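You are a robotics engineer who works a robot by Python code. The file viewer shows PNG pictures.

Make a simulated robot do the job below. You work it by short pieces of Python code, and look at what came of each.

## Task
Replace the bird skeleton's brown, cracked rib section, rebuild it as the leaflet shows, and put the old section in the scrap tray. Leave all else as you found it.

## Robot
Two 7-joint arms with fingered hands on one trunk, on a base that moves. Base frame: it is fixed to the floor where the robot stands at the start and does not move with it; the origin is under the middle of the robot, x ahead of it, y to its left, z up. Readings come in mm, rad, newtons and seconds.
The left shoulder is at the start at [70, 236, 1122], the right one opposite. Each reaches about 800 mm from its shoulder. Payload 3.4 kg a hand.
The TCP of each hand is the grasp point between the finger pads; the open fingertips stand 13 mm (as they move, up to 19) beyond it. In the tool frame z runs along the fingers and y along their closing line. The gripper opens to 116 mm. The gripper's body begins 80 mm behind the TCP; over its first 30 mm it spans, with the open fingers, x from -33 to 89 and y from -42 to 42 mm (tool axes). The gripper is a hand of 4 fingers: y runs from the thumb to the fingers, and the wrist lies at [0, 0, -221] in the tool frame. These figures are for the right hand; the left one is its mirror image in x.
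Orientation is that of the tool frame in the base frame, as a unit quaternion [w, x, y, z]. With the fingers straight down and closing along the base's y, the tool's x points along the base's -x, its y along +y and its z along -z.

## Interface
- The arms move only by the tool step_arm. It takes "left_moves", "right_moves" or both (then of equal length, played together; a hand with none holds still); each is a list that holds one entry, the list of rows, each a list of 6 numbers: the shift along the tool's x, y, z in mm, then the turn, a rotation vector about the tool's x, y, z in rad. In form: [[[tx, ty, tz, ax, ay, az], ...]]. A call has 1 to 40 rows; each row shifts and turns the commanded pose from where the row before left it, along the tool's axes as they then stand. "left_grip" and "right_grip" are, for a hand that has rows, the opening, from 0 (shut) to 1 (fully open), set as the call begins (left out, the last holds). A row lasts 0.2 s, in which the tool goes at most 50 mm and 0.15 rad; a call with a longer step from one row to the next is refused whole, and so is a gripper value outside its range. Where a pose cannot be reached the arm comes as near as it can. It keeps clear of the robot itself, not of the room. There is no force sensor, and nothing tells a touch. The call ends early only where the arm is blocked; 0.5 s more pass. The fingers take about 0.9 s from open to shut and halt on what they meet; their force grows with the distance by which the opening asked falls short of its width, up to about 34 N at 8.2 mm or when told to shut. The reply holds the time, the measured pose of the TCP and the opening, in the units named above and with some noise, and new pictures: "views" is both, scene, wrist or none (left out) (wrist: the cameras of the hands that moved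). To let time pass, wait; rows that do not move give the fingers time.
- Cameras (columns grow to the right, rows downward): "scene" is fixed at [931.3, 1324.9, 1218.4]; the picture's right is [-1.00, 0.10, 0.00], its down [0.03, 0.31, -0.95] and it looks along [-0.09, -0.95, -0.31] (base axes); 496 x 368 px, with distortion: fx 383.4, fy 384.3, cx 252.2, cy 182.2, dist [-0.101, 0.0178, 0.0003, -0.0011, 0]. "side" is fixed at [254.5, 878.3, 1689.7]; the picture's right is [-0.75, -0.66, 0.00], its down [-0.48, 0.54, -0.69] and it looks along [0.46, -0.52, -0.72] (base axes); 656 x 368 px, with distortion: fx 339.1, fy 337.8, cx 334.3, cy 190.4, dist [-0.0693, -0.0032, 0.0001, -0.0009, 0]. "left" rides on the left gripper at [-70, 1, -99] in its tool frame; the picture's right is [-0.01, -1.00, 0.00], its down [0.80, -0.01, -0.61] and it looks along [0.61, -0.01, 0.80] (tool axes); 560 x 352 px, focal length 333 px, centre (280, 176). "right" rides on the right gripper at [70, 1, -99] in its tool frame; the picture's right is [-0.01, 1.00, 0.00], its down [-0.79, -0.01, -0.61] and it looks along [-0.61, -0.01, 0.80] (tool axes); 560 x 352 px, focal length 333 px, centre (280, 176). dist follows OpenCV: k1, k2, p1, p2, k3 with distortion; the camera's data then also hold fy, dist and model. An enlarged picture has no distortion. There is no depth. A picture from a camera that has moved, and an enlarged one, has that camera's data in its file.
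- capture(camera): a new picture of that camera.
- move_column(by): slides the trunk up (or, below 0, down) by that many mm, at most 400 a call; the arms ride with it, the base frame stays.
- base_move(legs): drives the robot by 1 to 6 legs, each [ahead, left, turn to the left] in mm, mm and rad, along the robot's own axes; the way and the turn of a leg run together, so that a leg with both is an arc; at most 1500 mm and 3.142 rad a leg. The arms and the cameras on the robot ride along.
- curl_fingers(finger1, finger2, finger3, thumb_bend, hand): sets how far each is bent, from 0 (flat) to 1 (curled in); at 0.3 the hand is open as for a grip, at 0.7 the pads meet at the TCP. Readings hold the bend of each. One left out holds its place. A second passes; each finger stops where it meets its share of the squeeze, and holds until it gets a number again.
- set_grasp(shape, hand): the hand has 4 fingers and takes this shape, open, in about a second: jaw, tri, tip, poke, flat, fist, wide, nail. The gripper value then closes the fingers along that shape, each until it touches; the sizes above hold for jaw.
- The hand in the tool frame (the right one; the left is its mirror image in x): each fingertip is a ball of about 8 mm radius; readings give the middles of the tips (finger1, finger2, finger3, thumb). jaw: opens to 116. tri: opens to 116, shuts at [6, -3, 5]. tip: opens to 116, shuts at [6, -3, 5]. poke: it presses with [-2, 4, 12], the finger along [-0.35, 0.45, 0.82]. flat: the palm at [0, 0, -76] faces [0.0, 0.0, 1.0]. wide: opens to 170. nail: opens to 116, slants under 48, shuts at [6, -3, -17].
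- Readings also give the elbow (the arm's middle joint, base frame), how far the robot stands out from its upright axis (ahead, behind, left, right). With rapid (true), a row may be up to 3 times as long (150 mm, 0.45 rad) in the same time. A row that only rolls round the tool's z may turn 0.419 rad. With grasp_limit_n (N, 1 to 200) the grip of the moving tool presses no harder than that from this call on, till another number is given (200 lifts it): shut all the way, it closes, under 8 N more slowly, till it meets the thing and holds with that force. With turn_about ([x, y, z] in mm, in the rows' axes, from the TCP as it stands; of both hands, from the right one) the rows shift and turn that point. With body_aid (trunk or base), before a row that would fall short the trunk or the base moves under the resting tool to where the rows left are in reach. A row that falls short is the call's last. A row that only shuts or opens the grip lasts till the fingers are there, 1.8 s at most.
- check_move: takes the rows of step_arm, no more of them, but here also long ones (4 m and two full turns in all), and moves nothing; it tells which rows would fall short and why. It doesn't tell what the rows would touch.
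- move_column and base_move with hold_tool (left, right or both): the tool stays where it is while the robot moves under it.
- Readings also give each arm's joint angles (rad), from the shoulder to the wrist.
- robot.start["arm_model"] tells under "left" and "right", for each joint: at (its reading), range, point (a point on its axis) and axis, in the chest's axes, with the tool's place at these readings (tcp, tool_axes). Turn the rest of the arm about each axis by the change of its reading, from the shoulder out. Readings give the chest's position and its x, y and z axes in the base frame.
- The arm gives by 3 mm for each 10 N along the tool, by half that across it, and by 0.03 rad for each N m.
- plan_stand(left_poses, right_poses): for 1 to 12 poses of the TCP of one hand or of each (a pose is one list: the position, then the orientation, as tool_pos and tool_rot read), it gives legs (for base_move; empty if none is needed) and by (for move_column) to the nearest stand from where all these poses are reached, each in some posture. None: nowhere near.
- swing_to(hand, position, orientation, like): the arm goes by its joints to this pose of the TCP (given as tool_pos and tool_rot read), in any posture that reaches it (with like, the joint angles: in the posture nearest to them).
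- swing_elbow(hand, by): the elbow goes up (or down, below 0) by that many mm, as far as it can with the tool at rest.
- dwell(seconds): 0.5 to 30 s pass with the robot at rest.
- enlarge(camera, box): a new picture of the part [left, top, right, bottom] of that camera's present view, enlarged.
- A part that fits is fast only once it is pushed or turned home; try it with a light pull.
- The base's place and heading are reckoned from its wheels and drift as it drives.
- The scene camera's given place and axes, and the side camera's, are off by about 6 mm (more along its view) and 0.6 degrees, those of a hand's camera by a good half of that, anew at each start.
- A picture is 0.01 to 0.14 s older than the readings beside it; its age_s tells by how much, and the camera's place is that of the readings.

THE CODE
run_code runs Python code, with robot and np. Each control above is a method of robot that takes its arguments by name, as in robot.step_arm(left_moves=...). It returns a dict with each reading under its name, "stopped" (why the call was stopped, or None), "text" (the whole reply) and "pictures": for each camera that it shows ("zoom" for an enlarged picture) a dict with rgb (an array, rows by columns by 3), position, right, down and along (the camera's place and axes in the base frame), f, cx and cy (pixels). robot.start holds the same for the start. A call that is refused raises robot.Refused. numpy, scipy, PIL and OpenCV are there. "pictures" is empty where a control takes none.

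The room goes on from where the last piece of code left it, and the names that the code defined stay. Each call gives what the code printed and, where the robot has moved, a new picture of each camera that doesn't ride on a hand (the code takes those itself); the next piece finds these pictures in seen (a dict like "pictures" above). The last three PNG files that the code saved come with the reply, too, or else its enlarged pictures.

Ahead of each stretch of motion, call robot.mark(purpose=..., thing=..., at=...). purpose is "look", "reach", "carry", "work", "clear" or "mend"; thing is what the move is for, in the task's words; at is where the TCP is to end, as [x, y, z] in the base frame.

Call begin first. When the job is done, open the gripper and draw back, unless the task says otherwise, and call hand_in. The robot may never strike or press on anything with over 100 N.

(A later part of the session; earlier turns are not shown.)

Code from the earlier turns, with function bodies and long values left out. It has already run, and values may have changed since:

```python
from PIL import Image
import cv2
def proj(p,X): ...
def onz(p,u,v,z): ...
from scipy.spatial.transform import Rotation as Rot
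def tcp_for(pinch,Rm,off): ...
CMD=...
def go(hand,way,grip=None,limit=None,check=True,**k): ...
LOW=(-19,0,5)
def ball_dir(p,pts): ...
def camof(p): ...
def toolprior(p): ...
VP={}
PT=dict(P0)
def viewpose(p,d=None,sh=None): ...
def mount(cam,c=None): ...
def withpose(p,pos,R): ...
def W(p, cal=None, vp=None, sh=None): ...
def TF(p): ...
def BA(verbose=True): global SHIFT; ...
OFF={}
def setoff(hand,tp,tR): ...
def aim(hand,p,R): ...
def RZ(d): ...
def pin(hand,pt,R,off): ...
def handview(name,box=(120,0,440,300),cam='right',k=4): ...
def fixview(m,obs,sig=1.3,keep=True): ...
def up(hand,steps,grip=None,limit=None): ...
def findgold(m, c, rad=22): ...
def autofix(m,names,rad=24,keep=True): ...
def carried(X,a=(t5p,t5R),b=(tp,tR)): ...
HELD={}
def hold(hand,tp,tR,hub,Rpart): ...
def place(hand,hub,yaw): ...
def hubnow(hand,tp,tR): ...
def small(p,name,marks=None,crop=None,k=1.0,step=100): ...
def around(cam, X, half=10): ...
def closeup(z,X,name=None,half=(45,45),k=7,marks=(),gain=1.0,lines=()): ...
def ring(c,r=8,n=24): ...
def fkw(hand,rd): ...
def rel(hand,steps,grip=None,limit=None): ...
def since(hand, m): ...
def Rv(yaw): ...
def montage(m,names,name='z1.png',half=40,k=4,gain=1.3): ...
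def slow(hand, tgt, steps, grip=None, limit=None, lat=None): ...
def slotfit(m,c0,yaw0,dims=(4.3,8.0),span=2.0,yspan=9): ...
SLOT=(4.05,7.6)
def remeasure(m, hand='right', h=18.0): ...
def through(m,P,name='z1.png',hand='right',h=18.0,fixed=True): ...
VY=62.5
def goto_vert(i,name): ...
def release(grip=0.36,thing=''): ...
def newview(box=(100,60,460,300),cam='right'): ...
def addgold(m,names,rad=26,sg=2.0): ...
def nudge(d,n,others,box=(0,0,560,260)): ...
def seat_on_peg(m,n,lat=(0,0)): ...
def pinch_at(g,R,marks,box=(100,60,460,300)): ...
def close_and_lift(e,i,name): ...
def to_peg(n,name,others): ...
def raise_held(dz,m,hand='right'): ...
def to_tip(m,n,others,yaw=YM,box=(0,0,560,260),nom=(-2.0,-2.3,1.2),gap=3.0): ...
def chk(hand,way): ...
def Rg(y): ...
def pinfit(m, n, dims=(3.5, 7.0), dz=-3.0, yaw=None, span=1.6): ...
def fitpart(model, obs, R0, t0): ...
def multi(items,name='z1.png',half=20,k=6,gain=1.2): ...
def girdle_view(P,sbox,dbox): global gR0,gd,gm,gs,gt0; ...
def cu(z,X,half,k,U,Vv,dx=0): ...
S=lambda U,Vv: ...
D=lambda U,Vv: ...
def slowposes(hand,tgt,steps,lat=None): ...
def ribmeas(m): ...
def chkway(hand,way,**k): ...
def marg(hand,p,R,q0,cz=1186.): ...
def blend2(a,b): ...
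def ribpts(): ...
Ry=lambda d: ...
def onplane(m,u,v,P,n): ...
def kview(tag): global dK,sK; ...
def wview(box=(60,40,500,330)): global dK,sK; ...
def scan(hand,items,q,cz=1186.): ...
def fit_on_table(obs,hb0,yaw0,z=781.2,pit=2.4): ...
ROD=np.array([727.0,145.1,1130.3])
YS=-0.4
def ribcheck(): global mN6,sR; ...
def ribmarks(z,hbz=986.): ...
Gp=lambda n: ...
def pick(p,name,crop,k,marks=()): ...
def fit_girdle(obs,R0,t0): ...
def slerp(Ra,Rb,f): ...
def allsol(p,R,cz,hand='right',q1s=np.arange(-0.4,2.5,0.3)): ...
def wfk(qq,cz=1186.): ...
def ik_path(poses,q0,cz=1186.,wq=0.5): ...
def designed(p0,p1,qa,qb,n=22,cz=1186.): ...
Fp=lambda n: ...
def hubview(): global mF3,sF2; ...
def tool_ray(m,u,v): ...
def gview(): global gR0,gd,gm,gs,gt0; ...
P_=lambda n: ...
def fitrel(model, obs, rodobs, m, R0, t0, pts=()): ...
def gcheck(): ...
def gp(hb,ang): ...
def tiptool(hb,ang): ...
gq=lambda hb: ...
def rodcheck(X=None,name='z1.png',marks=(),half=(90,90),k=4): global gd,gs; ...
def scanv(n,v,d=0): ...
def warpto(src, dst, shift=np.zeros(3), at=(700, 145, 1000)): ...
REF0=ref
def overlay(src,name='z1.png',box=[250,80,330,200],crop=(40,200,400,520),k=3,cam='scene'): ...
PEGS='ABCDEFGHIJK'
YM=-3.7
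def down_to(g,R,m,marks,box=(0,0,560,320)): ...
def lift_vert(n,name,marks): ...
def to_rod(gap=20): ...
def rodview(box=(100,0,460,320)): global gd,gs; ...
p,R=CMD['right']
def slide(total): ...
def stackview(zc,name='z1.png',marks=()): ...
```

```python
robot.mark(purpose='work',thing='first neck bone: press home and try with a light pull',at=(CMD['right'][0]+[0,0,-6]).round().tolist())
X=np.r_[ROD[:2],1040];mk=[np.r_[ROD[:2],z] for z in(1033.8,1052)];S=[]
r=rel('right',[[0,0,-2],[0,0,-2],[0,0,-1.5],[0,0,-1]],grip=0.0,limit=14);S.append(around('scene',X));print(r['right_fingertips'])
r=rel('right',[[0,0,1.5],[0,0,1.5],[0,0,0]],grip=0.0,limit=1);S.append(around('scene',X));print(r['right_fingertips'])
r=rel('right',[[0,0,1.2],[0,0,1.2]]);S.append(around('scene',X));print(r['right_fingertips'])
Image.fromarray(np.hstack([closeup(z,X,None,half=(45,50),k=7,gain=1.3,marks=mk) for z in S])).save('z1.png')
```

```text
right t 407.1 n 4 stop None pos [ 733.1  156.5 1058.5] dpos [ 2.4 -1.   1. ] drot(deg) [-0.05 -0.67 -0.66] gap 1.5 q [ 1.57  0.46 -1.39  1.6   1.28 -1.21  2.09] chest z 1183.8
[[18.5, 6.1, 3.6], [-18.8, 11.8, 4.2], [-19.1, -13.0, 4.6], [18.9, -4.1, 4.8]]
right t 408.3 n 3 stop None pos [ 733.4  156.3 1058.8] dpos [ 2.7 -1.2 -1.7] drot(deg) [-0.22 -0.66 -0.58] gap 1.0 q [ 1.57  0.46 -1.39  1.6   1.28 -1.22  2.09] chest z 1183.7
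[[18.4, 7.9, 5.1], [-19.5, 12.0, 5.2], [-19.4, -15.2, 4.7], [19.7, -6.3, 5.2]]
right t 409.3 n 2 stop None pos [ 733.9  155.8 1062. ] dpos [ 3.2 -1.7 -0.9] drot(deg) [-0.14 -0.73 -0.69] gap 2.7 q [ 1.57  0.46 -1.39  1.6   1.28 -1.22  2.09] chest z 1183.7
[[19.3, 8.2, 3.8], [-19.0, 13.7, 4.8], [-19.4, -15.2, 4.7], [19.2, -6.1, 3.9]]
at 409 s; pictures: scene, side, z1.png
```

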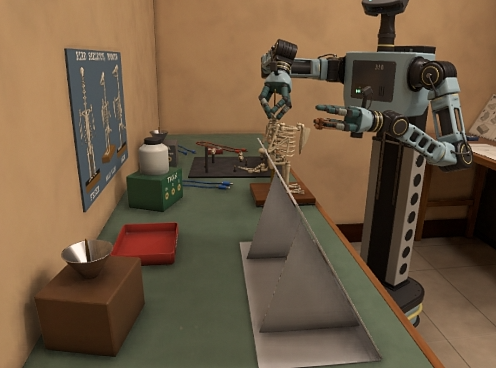

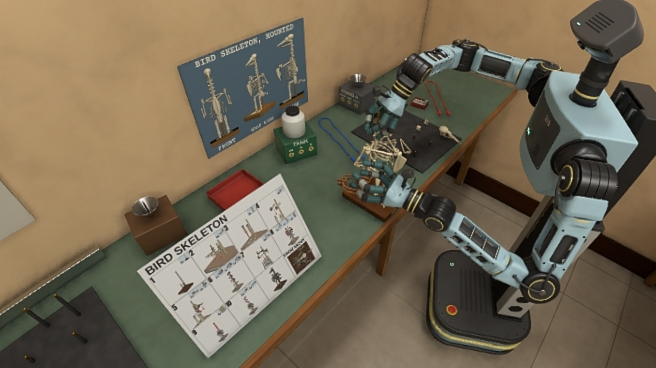

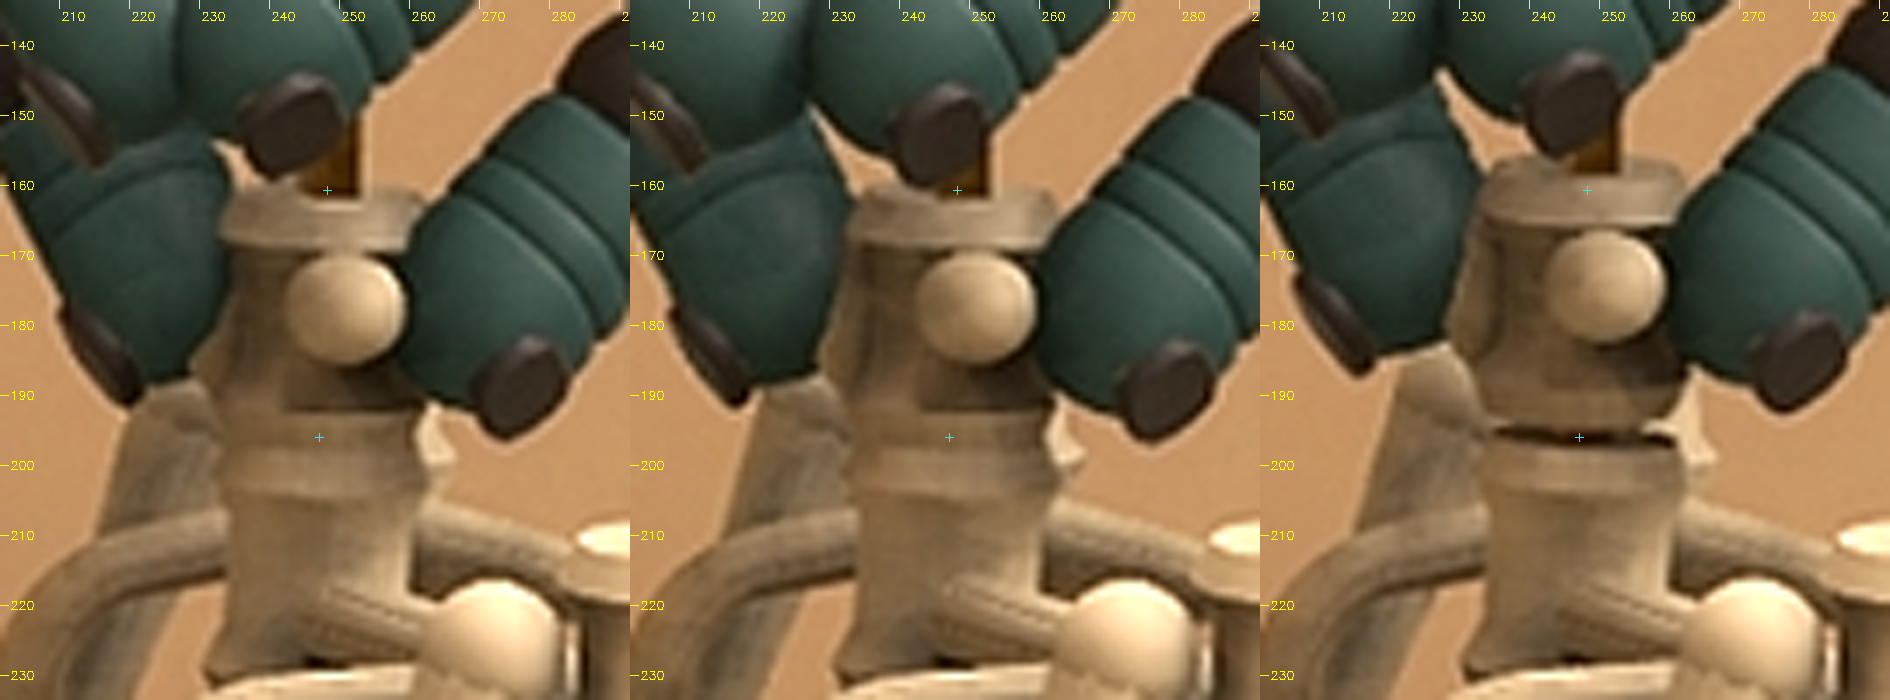

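```python
robot.mark(purpose='work',thing='first neck bone: press home',at=(CMD['right'][0]+[0,0,-5]).round().tolist())
r=rel('right',[[0,0,2],[0,0,3],[0,0,1],[0,0,-2],[0,0,-4],[0,0,-3],[0,0,-1.5],[0,0,-1]],grip=0.0,limit=12)
def leave_rod(name):
    robot.mark(purpose='clear',thing=name,at=(CMD['right'][0]+[-35,-70,40]).round().tolist())
    return rel('right',[[0,0,0]],grip=0.36)
def to_peg(n,name,marks,hover=24):
    g=PT[n]+[0,0,-8];p,R=CMD['right'];d=np.array([np.cos(np.radians(VY)),np.sin(np.radians(VY)),0])
    OFF['right']=(np.array([2.6,-0.5,-1.6]),Rot.from_rotvec(np.radians([0,-0.8,-0.65])).as_matrix())
    robot.mark(purpose='reach',thing=name,at=tcp_for(g,Rv(YM),LOW).round().tolist())
    zt=max(p[2]+22,1105)
    way=[(p+[0,0,16]-4*d,R),(np.r_[(p-50*d)[:2],zt],R),(np.r_[(p-100*d)[:2]+[10,-25],zt-5],R),pin('right',g+[-8,12,100],Rv(YM),LOW),pin('right',g+[0,0,hover],Rv(YM),LOW)]
    r=go('right',way,blend=22)
    m=newview((0,0,560,320));tp,tR=autofix(m,marks,rad=22,keep=False)
    small(m,'z2.png',marks=[proj(W(m),PT[k]) for k in PEGS]+[proj(W(m),tp+tR@LOW)],k=0.5);return m,g
leave_rod('first neck bone')
m,g=to_peg('D','second neck bone',['D','E','C','B','K','F'])
nowH=overlay(REF0,'z1.png',crop=(40,120,400,440))
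```

```text
right t 411.1 n 8 stop None pos [ 734.4  156.3 1058.7] dpos [ 3.7 -1.2  1.3] drot(deg) [-0.08 -0.82 -0.71] gap 1.2 q [ 1.56  0.46 -1.39  1.6   1.27 -1.22  2.1 ] chest z 1183.8
right t 412.4 n 1 stop None pos [ 733.   156.7 1056.7] dpos [ 2.3 -0.8 -0.7] drot(deg) [-0.14 -0.73 -0.69] gap 42.5 q [ 1.56  0.46 -1.39  1.61  1.27 -1.22  2.1 ] chest z 1184.3
right t 417.4 n 17 stop None pos [ 790.5 -283.3  843.4] dpos [ 0.8 -1.1 -2. ] drot(deg) [ 0.03 -0.82 -0.51] gap 42.6 q [ 1.12  1.71 -1.67  1.92  1.82 -0.48  0.97] chest z 1181.3
[('D', 1163.3, 741.4), ('C', 1402.9, 1188.7)]
view v139 dev [-1.46  1.37  1.08] [-0.01  0.01 -0.09] res px [ 0.7 -2.6 -1.4  2.4] 
   true-cmd [-0.55  0.33 -1.73] [ 0.02 -0.81 -0.6 ]
at 417 s; pictures: scene, side, z2.png, z1.png
```

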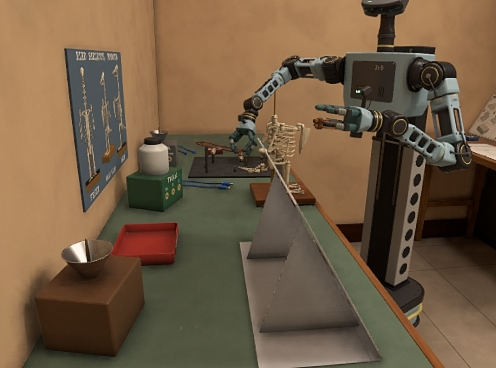

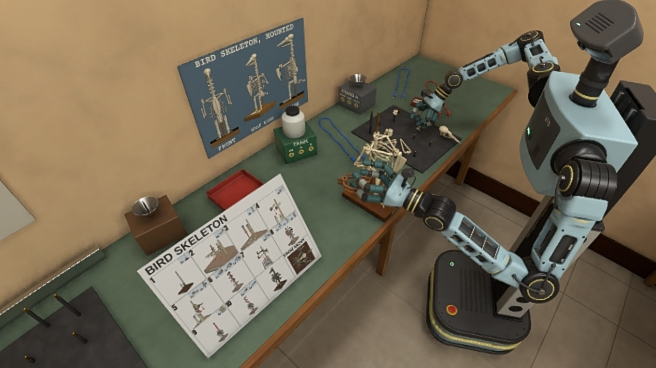

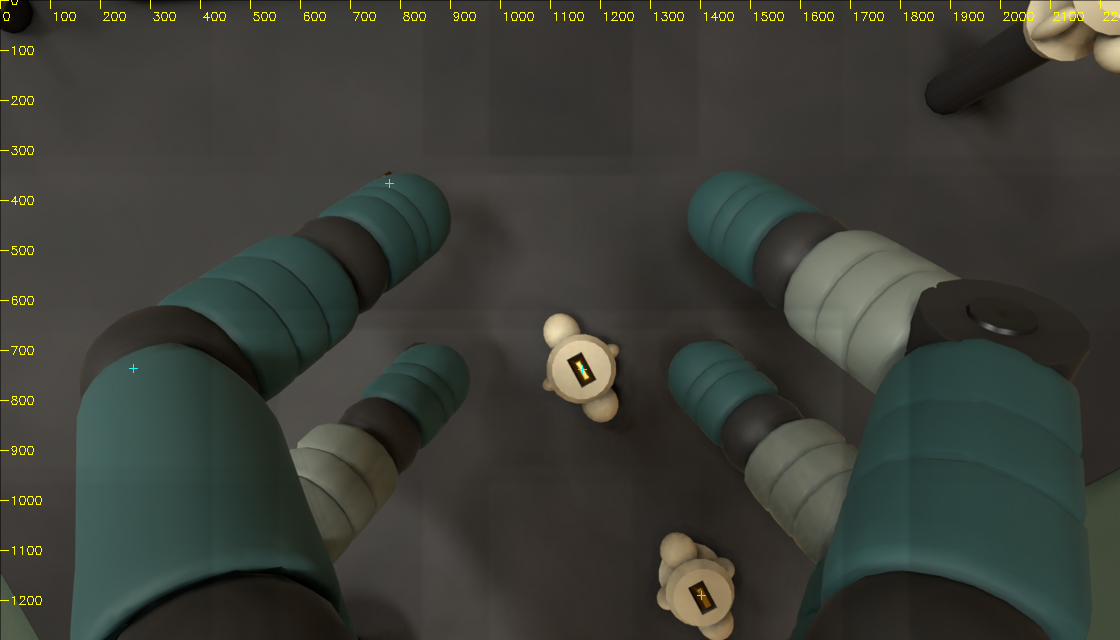

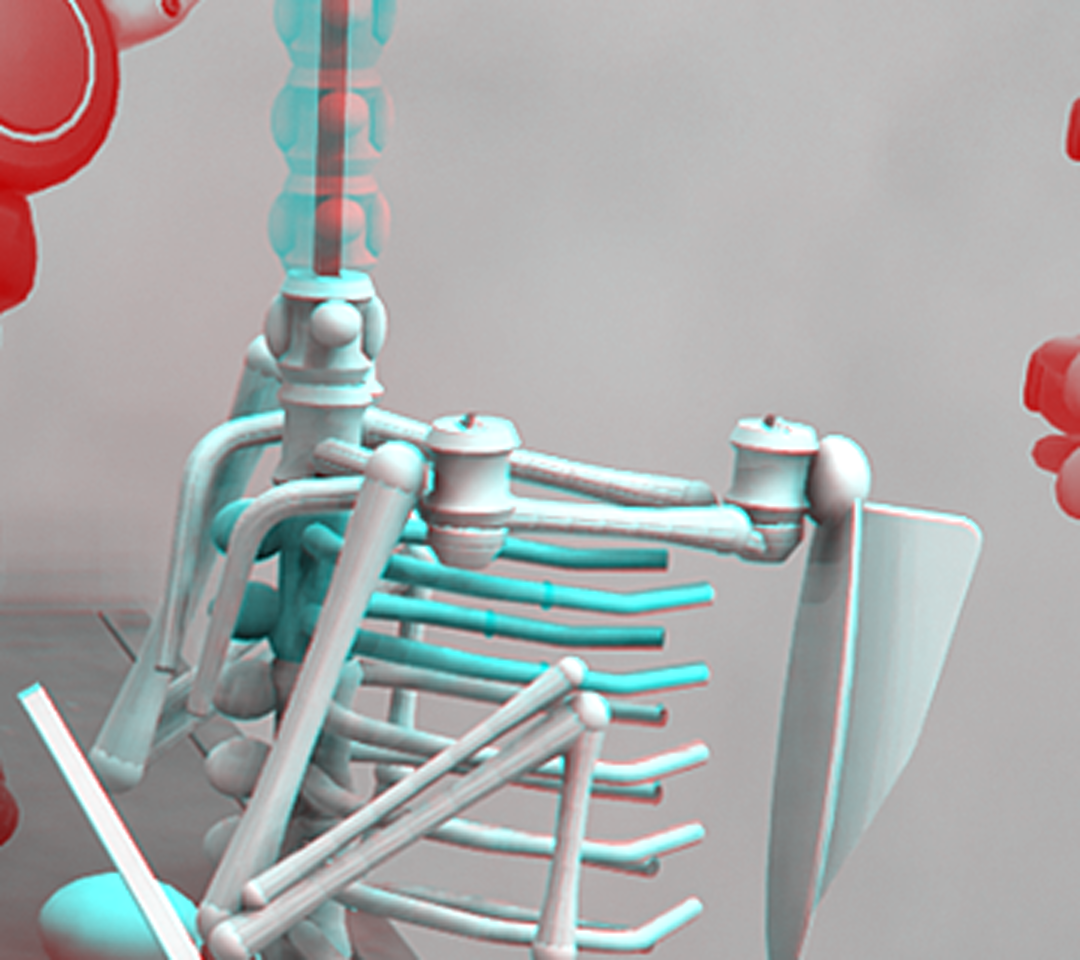

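```python
def refit_pegs(m,names):
    # the pegs' places anew from this view's own pose
    VP[m['view']]=np.zeros(6);w=W(m)
    for n,u,v in m['obs']:
        if n in names:
            P=onz(w,u,v,PT[n][2]);print(n,(P-PT[n]).round(1));PT[n]=P
refit_pegs(m,'DC');g=PT['D']+[0,0,-8]
m,e=down_to(g,Rv(YM),m,['D','C'])
z=around('scene',g);closeup(z,g,'z2.png',half=(60,45),k=7,gain=1.4,marks=[g,PT['D']]);
```

```text
D [ 1.3 -1.5  0. ]
C [ 1.9 -0.7  0. ]
pinch-g [-2.9  1.  22.8]
right t 418.6 n 4 stop None pos [ 796.  -282.9  822.1] dpos [ 3.4  0.2 -0.6] drot(deg) [ 0.1  -0.78 -0.62] gap 42.6 q [ 1.09  1.66 -1.7   1.85  1.86 -0.43  0.92] chest z 1181.3
[('D', 1126.5, 777.4)]
view v140 dev [ 0.14 -0.19  0.01] [-0. -0.  0.] res px [0.1 0. ] 
   true-cmd [ 2.83 -0.51 -1.61] [ 0.1  -0.76 -0.5 ]
left to go [-1.91 -0.55 -1.19]
at 419 s; pictures: scene, side, z1.png, z2.png
```

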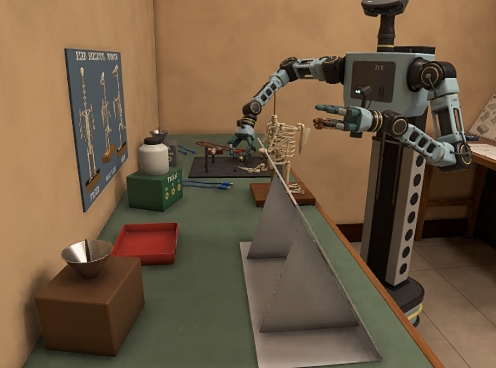

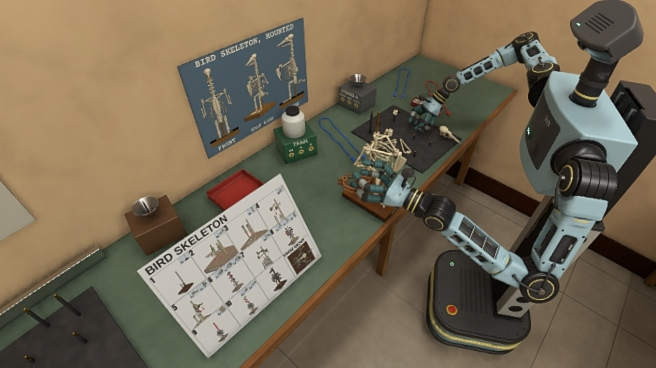

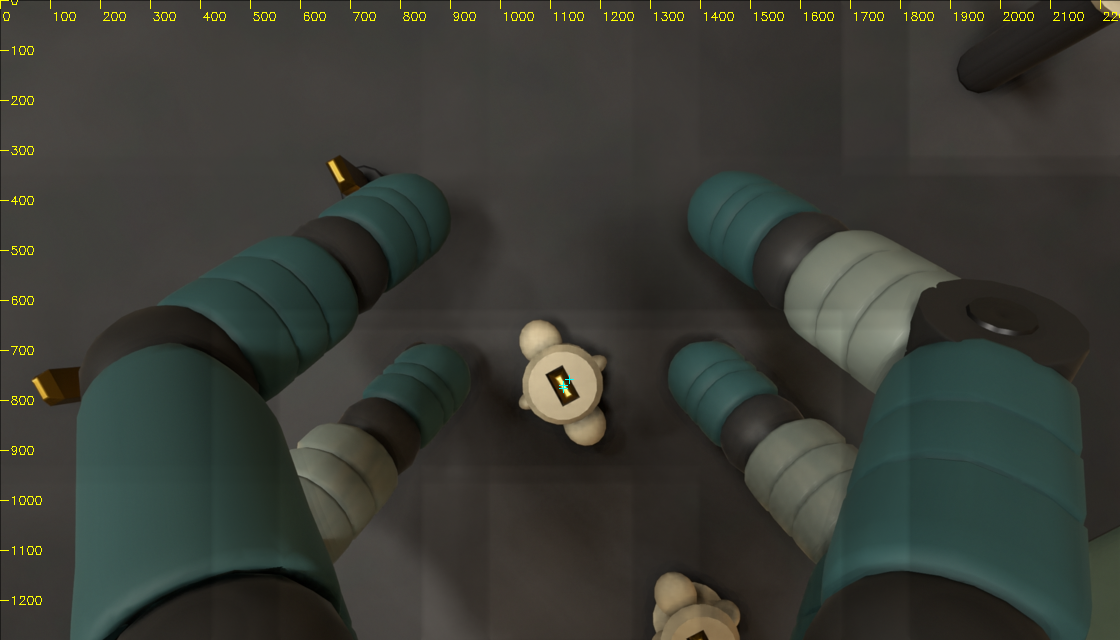

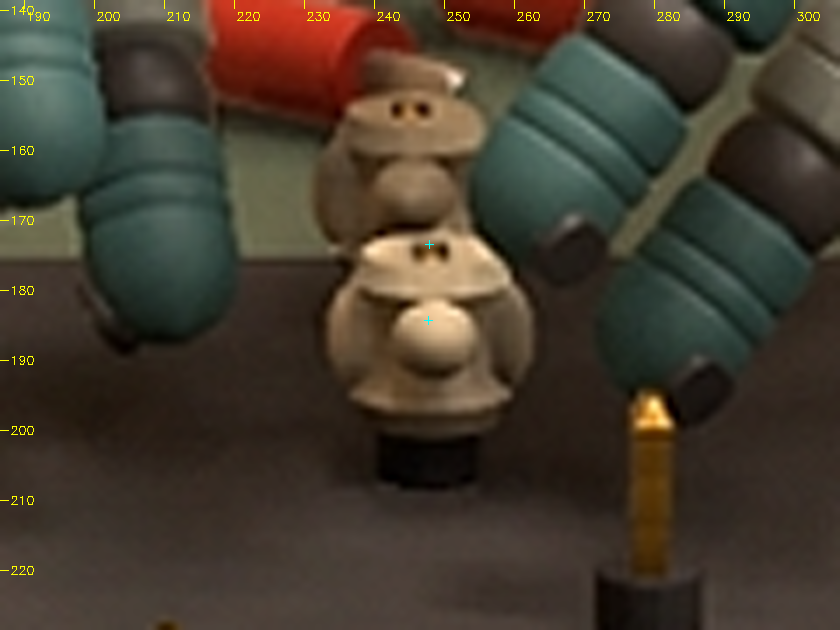

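```python
def lift_vert(n,name,marks,d=(0,0,0)):
    r=rel('right',[d],grip=0.0,limit=5) if np.linalg.norm(d)==0 else rel('right',[d]+[[0,0,0]]*7,grip=0.0,limit=5)
    print(r['right_fingertips'])
    m=newview((0,0,560,320));tp,tR=autofix(m,marks,rad=22,keep=False)
    top=np.r_[PT[n][:2],PT[n][2]+0.2];hold('right',tp,tR,top-[0,0,18],RZ(YM));remeasure(m);print(HELD['right'][0])
    if abs(r['right_fingertips'][1][1]-r['right_fingertips'][2][1])>30: print('not closed yet');return m
    robot.mark(purpose='carry',thing=name,at=place('right',ROD+[0,0,20],YS)[0].round().tolist())
    r=up('right',[1,1.5,2.5,4,6,7,5]);print(r['right_fingertips'])
    m2=newview((0,0,560,320));autofix(m2,marks,rad=22,keep=False)
    tp,tR=viewpose(m2);hb=hubnow('right',tp,tR)[0];z=around('scene',hb)
    a=cv2.resize(blend2(m,m2)[600:920,980:1300],None,fx=2,fy=2)
    Image.fromarray(np.hstack([a,closeup(z,hb,None,half=(64,64),k=5,gain=1.4,marks=[hb,hb+[0,0,18],PT[n]])])).save('z1.png')
    return m2
m=lift_vert('D','second neck bone',['D','E'],d=[-1.6,-0.1,-1.0])
```

```text
right t 420.9 n 8 stop None pos [ 793.2 -284.   821.5] dpos [ 2.2 -0.8 -0.2] drot(deg) [ 0.01 -0.75 -0.36] gap 1.8 q [ 1.09  1.66 -1.7   1.86  1.86 -0.42  0.92] chest z 1181.3
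[[18.8, 6.9, 4.9], [-19.3, 14.4, 4.2], [-18.3, -13.9, 5.3], [18.2, -7.2, 5.1]]
[('D', 1140.9, 760.2), ('E', 684.9, 320.7)]
view v141 dev [-0.11  0.1   2.03] [0.02 0.01 0.13] res px [ 3.6 -1.1 -3.7  1.1] 
   true-cmd [ 1.89 -0.9   0.71] [ 0.02 -0.77 -0.26]
slot moved [0.22 0.59 0.  ] yaw -1.1 score 18.5
[-25.31   0.41  15.63]
right t 422.9 n 7 stop None pos [ 792.8 -282.9  846.3] dpos [ 1.8  0.3 -2.4] drot(deg) [ 0.01 -0.75 -0.36] gap 1.1 q [ 1.11  1.71 -1.65  1.91  1.83 -0.49  0.96] chest z 1181.3
[[18.8, 6.9, 4.9], [-19.3, 14.4, 4.2], [-19.3, -13.4, 3.6], [18.6, -5.1, 5.3]]
[('D', 1130.6, 729.1), ('E', 758.0, 381.5)]
view v142 dev [ 1.03 -2.07  8.91] [ 0.   -0.   -0.02] res px [ 1.4  2.6 -0.6 -1.9] 
   true-cmd [ 2.53 -2.22  6.19] [ 0.05 -0.75 -0.39]
at 423 s; pictures: scene, side, z1.png
```

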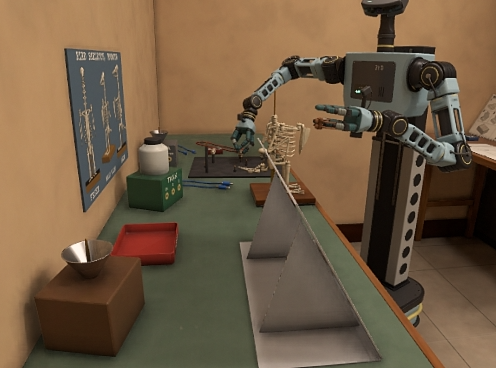

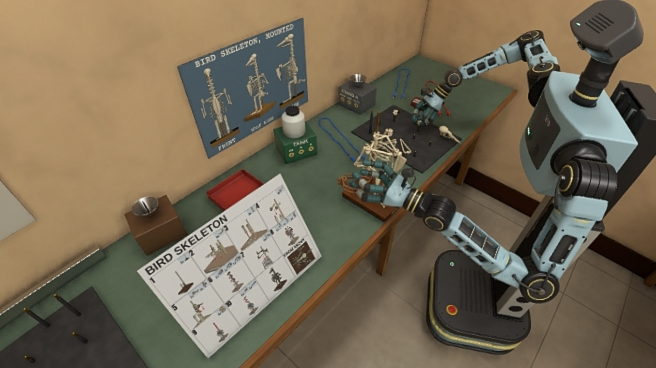

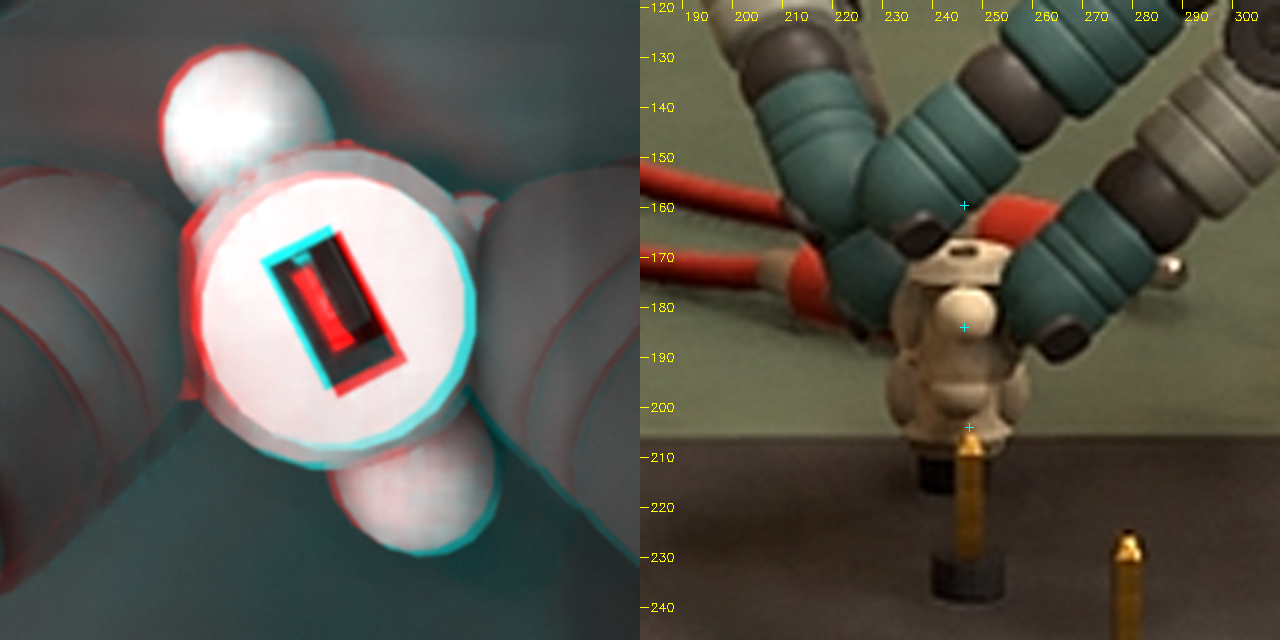

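```python
def heldslot(m,o=(-24.0,0,12.5)):
    VP[m['view']]=np.zeros(6);tp,tR=viewpose(m)
    HELD['right']=(np.array(o,float),Rv(0).T);remeasure(m);print(HELD['right'][0])
heldslot(m)
m=to_rod()
```

```text
slot moved [1.11 0.05 0.  ] yaw -0.6 score 21.5
[-23.49   0.93  12.85]
right t 427.8 n 17 stop None pos [ 731.1  156.3 1174.1] dpos [ 1.8  0.2 -1.5] drot(deg) [ 0.06 -0.92 -0.62] gap 1.1 q [ 1.77  0.38 -1.29  1.46  1.43 -1.4   2.06] chest z 1184.4
[('wingR', 816.3, 1000.4), ('tailpin', 833.1, 634.4)]
view v143 dev [-0.3   0.3   0.07] [ 0.02 -0.   -0.01] res px [-0.4  0.2  0.2 -0.5] 
   true-cmd [ 1.24 -0.06 -1.5 ] [ 0.08 -0.91 -0.68]
hub-ROD [-1.04 -0.08 19.8 ] [-0.02 -0.06 -0.38]
scene rod [246.1 212. ] top [250.6 135. ] bottom [249.4 171.8]
side rod [322.7 214.7] top [332.1 149. ] bottom [328.4 181. ]
hand rod [750.9 728.6] top [749.1 756.7] bottom [746.5 743.9]
at 428 s; pictures: scene, side, z1.png
```

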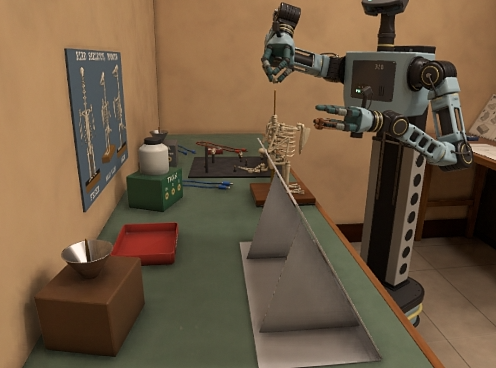

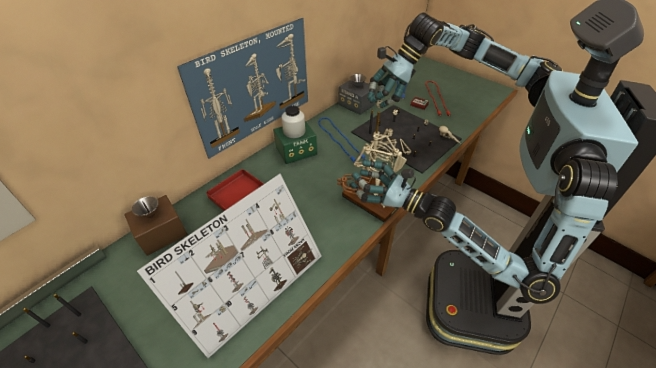

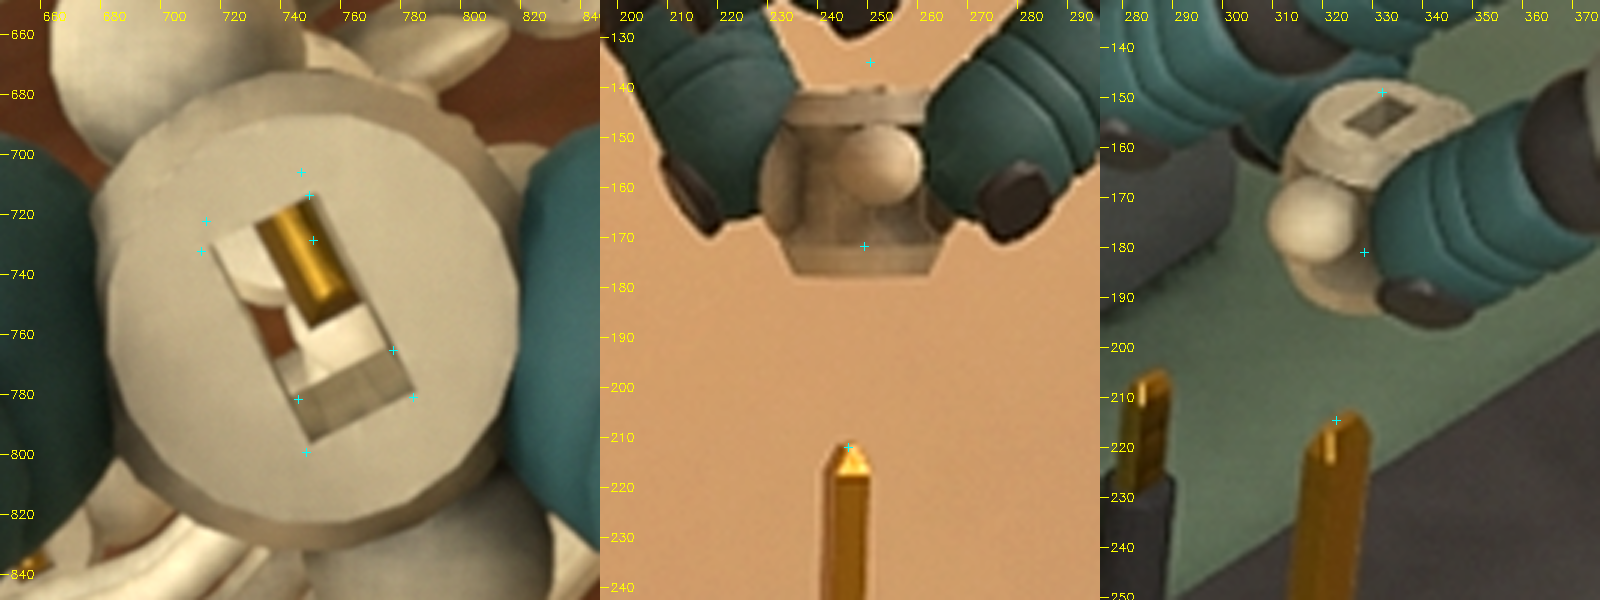

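```python
p,R=CMD['right']
r=slow('right',(p+[0.4,0.0,-14],R),[5,6,4,2],lat=[2,2,1,0])
m=rodview()
```

```text
right t 429.1 n 4 stop None pos [ 729.9  155.4 1159.5] dpos [ 0.2 -0.7 -2.1] drot(deg) [ 0.09 -0.86 -0.87] gap 1.1 q [ 1.74  0.4  -1.3   1.5   1.41 -1.38  2.08] chest z 1184.4
[('wingR', 822.6, 1015.2), ('tailpin', 837.7, 630.0)]
view v144 dev [ 0.23 -0.2   0.26] [ 0.01 -0.03  0.  ] res px [ 0.   0.5  0.2 -0.8] 
   true-cmd [ 0.25 -1.02 -2.71] [ 0.08 -0.89 -0.78]
hub-ROD [-1.65 -1.03  4.59] [-0.02 -0.04 -0.48]
scene rod [246.1 200.1] top [250.4 154.2] bottom [249.2 190.7]
side rod [322.7 196.8] top [331.1 157.9] bottom [327.5 189.3]
hand rod [754.2 726.8] top [749.1 756.7] bottom [746.5 743.9]
at 429 s; pictures: scene, side, z1.png
```

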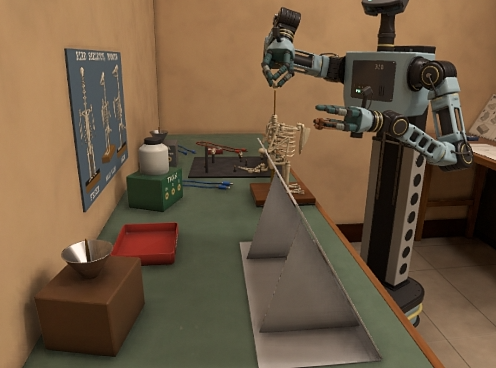

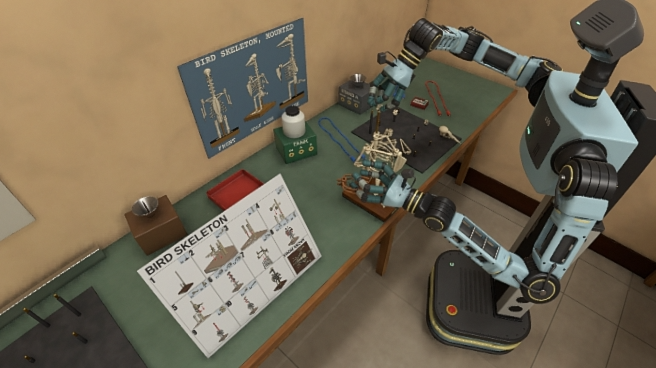

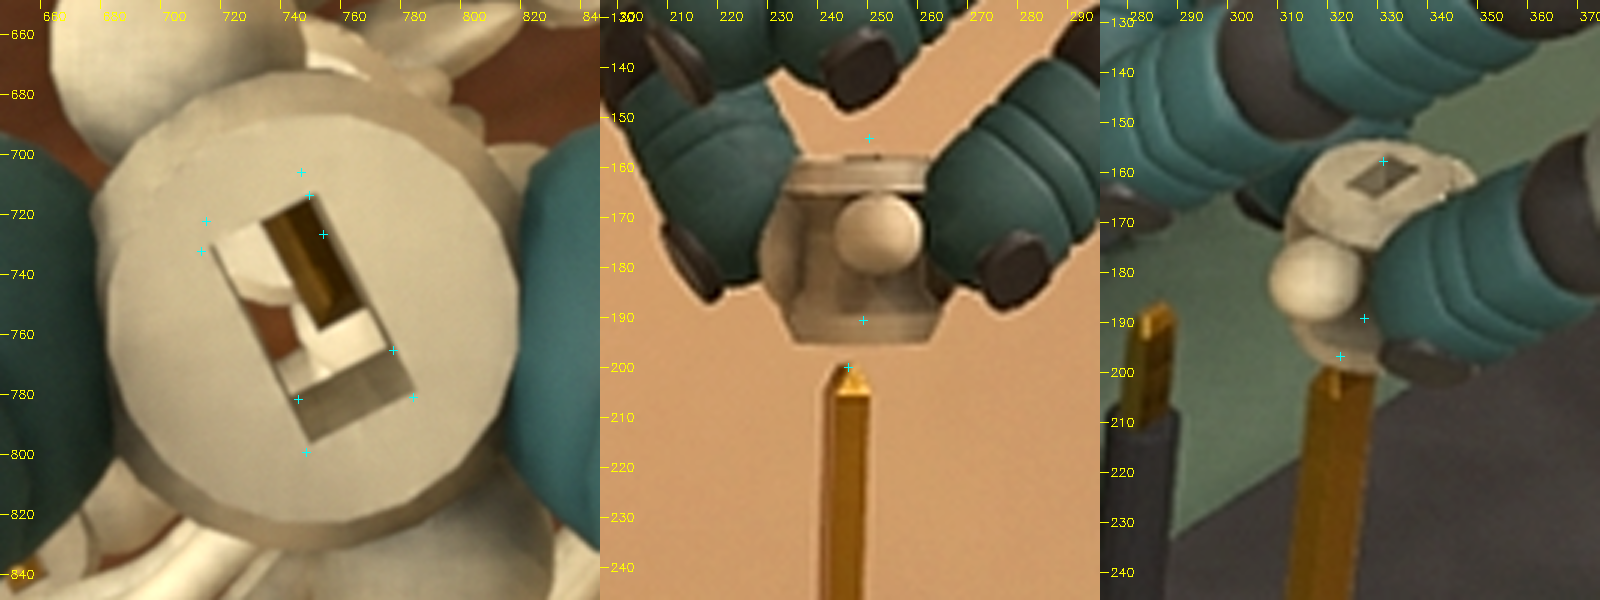

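```python
r=rel('right',[[1.0,0.6,0],[0.5,0.3,-0.3]])
m=rodview()
```

```text
right t 429.8 n 2 stop None pos [ 734.1  156.8 1160. ] dpos [ 2.9 -0.2 -1.3] drot(deg) [-0.08 -0.84 -0.78] gap 1.1 q [ 1.74  0.39 -1.3   1.48  1.4  -1.38  2.07] chest z 1184.4
[('wingR', 813.9, 1027.9), ('tailpin', 832.0, 636.9)]
view v145 dev [-0.47 -0.12 -0.07] [-0.02  0.01 -0.01] res px [-0.4 -0.1  0.3  0.5] 
   true-cmd [ 1.47 -0.43 -1.88] [ 0.04 -0.85 -0.76]
hub-ROD [1.06 0.45 5.13] [-0.06 -0.   -0.46]
scene rod [246.1 200.1] top [245.7 153.2] bottom [244.5 189.8]
side rod [322.7 202.9] top [325.  162.3] bottom [321.4 193.7]
hand rod [739.6 748.3] top [749.1 756.7] bottom [746.5 743.9]
at 430 s; pictures: scene, side, z1.png
```

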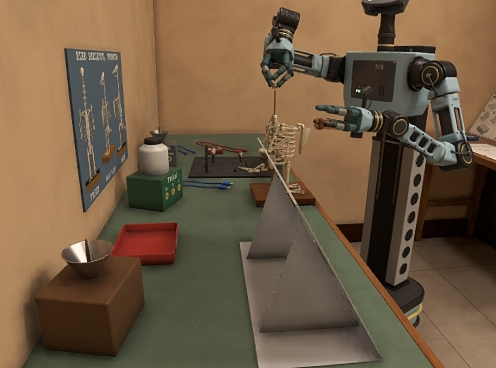

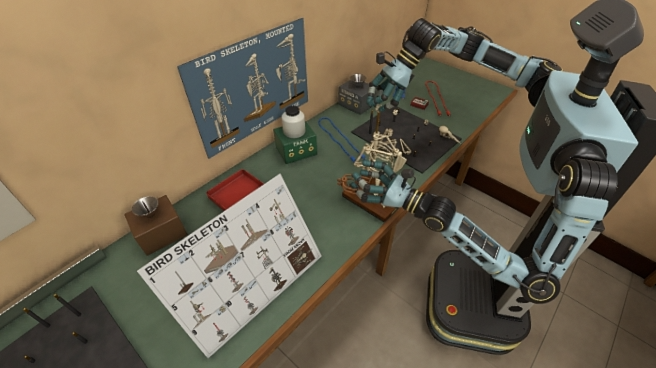

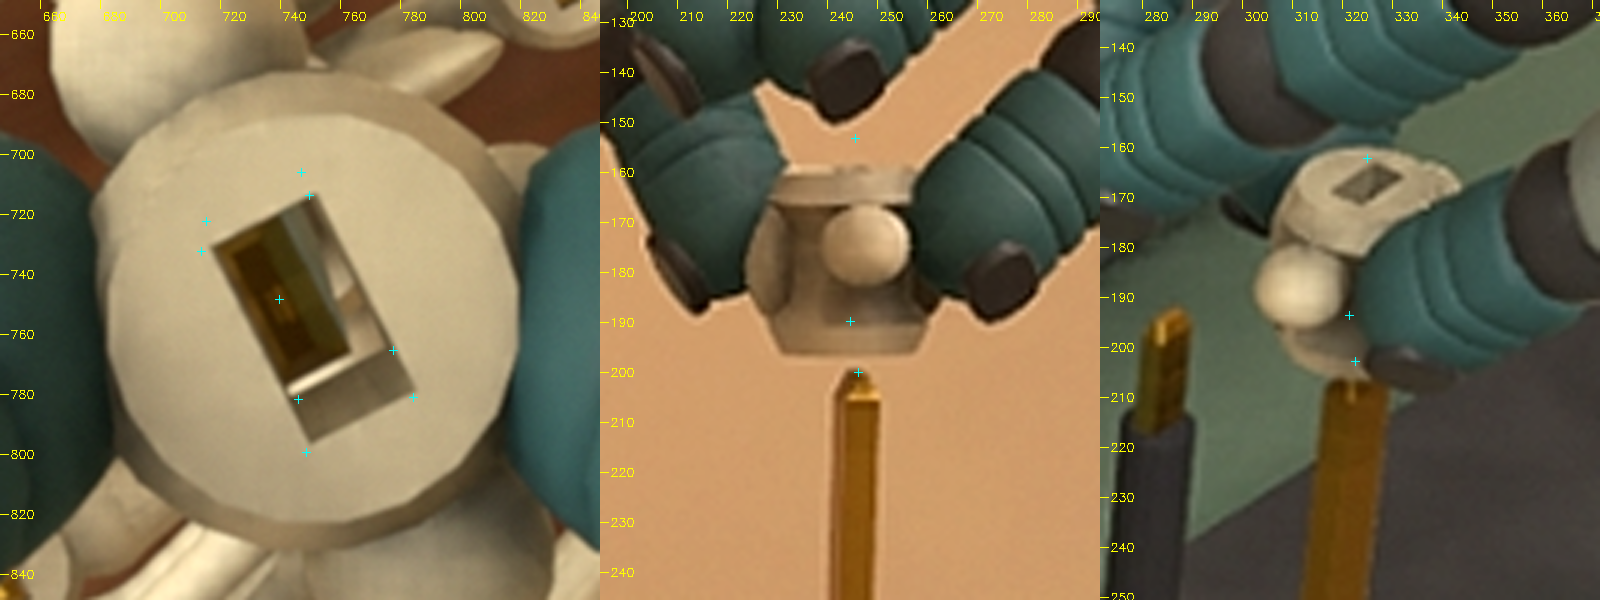

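```python
r=rel('right',[[-0.6,0,-0.6],[-0.1,0,-1.4],[0,0,-2],[0,0,-2]])
m=rodview()
```

```text
right t 431.0 n 4 stop None pos [ 732.3  155.7 1154.7] dpos [ 1.8 -1.3 -0.6] drot(deg) [ 0.06 -1.01 -0.91] gap 1.1 q [ 1.73  0.4  -1.3   1.5   1.4  -1.37  2.08] chest z 1184.4
[('wingR', 818.1, 1029.4), ('tailpin', 834.8, 634.0)]
view v146 dev [-0.73  0.39 -0.03] [ 0.02  0.03 -0.01] res px [-0.2  0.1 -0.4 -0.1] 
   true-cmd [ 1.09 -1.33 -0.9 ] [ 0.08 -0.95 -0.84]
hub-ROD [ 0.   -0.42  0.1 ] [-0.02 -0.1  -0.54]
scene rod [246.1 193.9] top [247.2 157.2] bottom [246.  193.6]
side rod [322.7 196.8] top [326.8 165.1] bottom [323.2 196.3]
hand rod [744.7 740.5] top [749.1 756.7] bottom [746.5 743.9]
at 431 s; pictures: scene, side, z1.png
```

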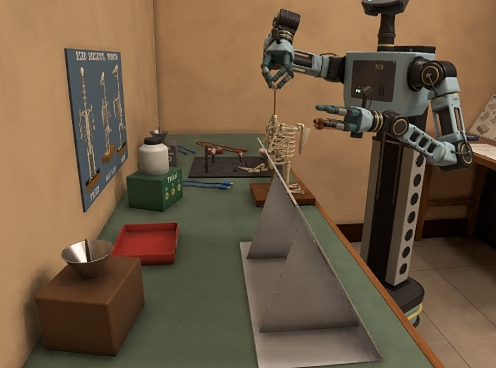

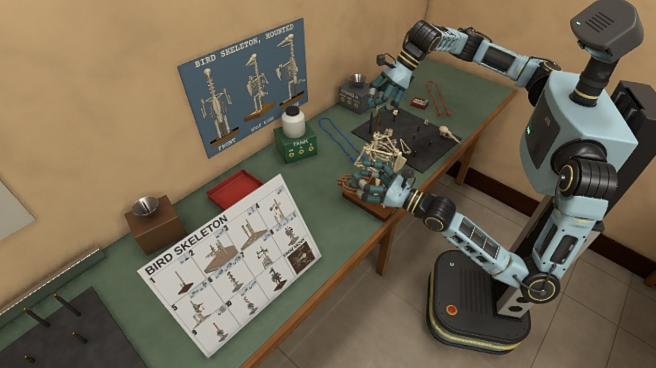

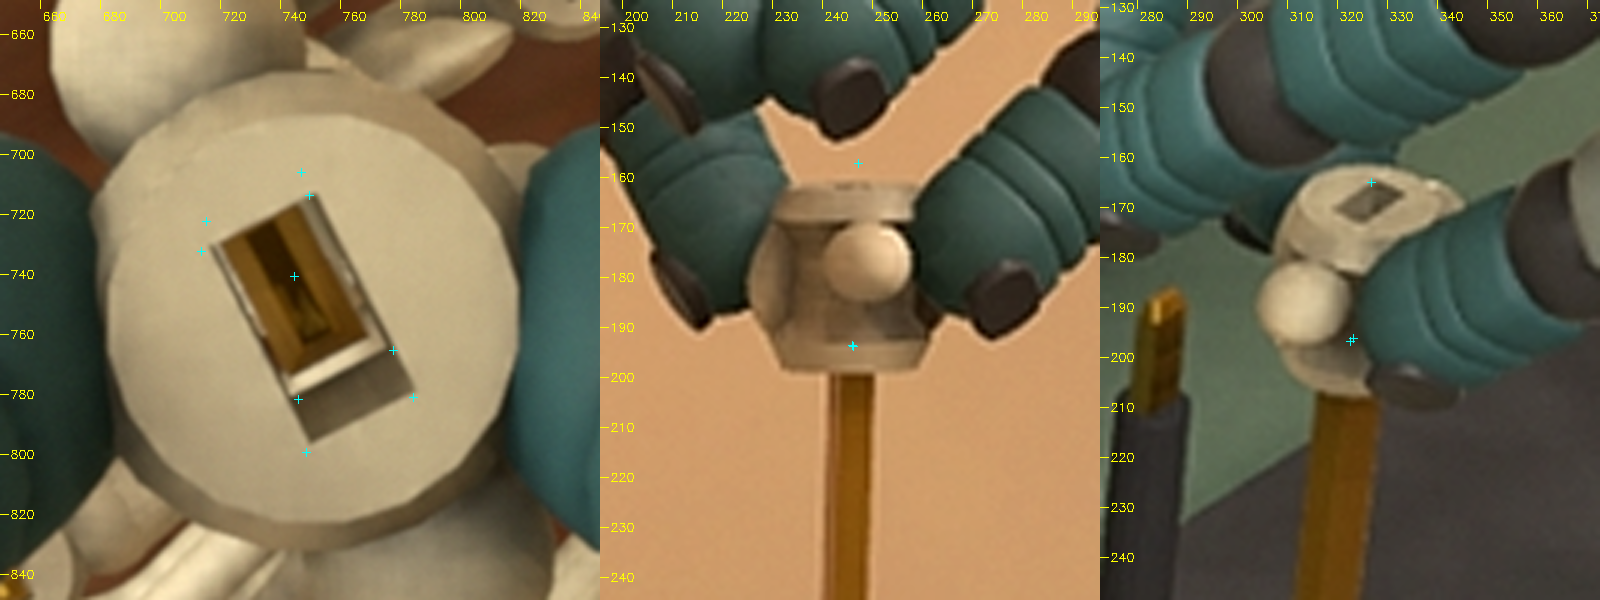

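```python
def seat(total,zc,name):
    r=slide(total-6)
    robot.mark(purpose='work',thing=name+': press home',at=(CMD['right'][0]+[0,0,-6]).round().tolist())
    r=rel('right',[[0,0,-2],[0,0,-2],[0,0,-1.2],[0,0,-0.8]],grip=0.0,limit=12)
    stackview(zc,'z3.png',marks=[zc-9,zc+9]);return r
r=seat(78,1060.8,'second neck bone')
```

```text
right t 433.7 n 12 stop None pos [ 731.9  156.8 1082. ] dpos [ 1.4 -0.2 -1.3] drot(deg) [ 0.09 -0.86 -0.87] gap 0.7 q [ 1.62  0.45 -1.39  1.59  1.31 -1.25  2.13] chest z 1181.5
right t 434.8 n 4 stop None pos [ 733.1  155.3 1078.7] dpos [ 2.6 -1.7  1.4] drot(deg) [ 0.06 -1.01 -0.91] gap 2.0 q [ 1.62  0.45 -1.39  1.6   1.3  -1.24  2.13] chest z 1181.6
at 435 s; pictures: scene, side, z3.png
```

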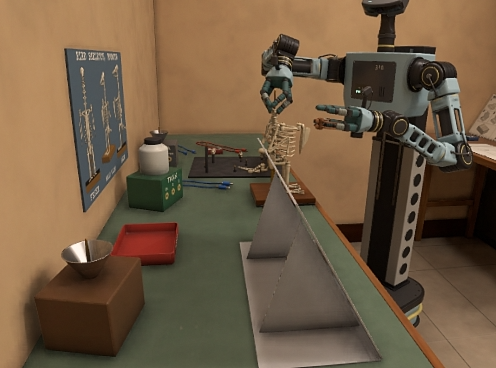

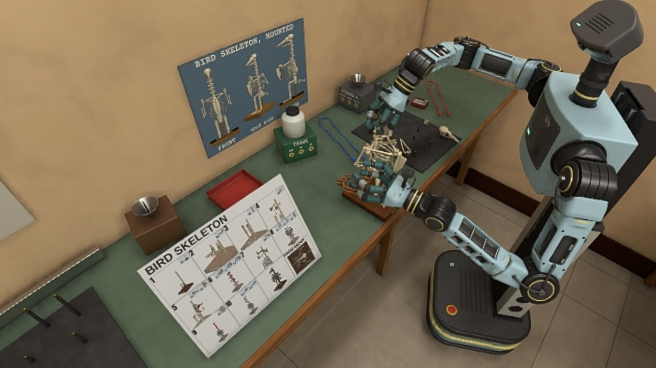

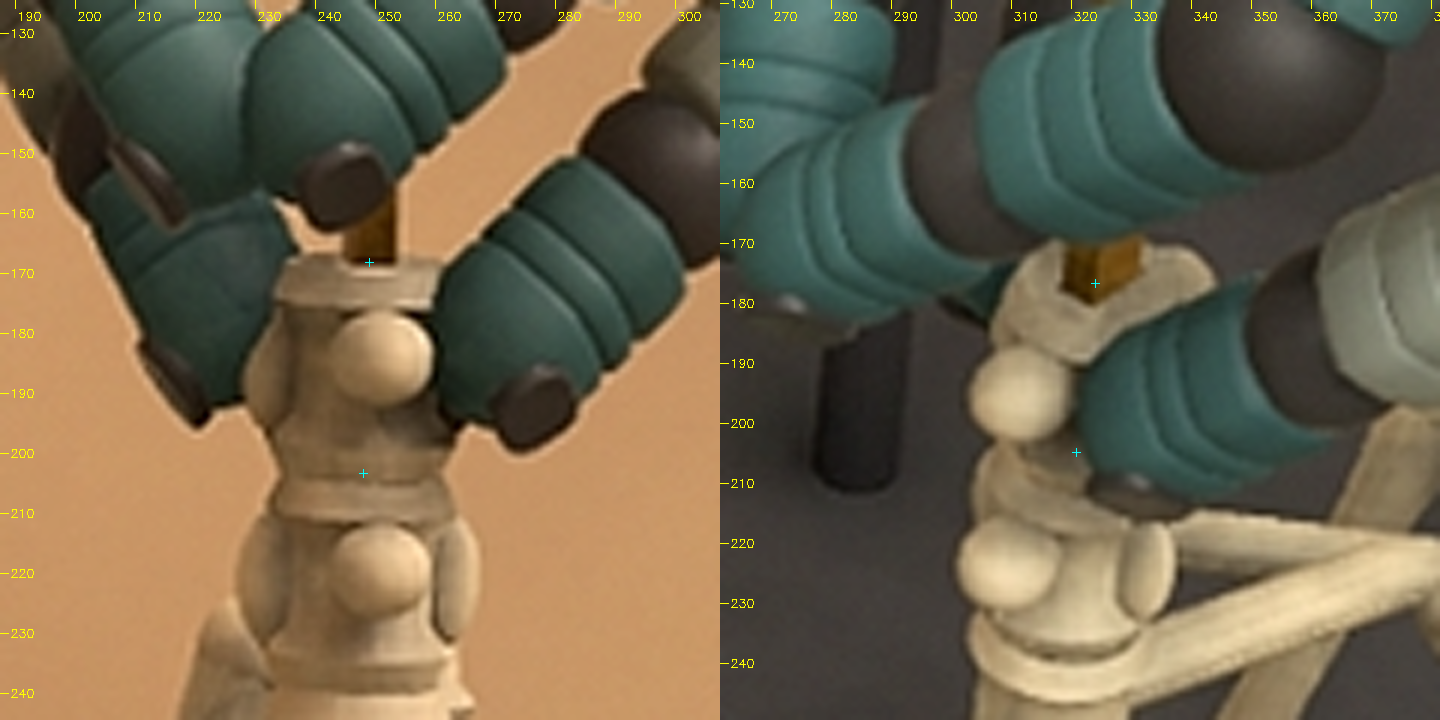

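```python
leave_rod('second neck bone')
PT['E']=PT['E']+[0.5,-0.8,0]
m,g=to_peg('C','third neck bone',['C','D'])
refit_pegs(m,'CD');g=PT['C']+[0,0,-8];tp,tR=viewpose(m);print(tp+tR@LOW-g)
```

```text
right t 436.0 n 1 stop None pos [ 733.9  155.5 1077.3] dpos [ 3.4 -1.5 -0. ] drot(deg) [ 0.06 -1.01 -0.91] gap 41.8 q [ 1.62  0.46 -1.39  1.6   1.3  -1.24  2.13] chest z 1181.1
right t 440.3 n 18 stop None pos [ 788.1 -347.4  842.7] dpos [ 0.8 -3.  -2.7] drot(deg) [-0.19 -0.57 -0.27] gap 41.7 q [ 1.29  1.82 -1.85  1.82  2.09 -0.56  0.6 ] chest z 1182.3
[('C', 1132.4, 727.2), ('D', 888.2, 258.7)]
view v147 dev [ 1.03 -0.28 -1.45] [-0.01 -0.01  0.06] res px [ 1.1 -2.  -0.7  1.8] 
   true-cmd [ 1.68 -2.95 -3.73] [-0.11 -0.58 -0.2 ]
C [-1.3  0.1  0. ]
D [-0.8  0.9  0. ]
[-0.61 -2.32 23.36]
at 440 s; pictures: scene, side, z2.png
```

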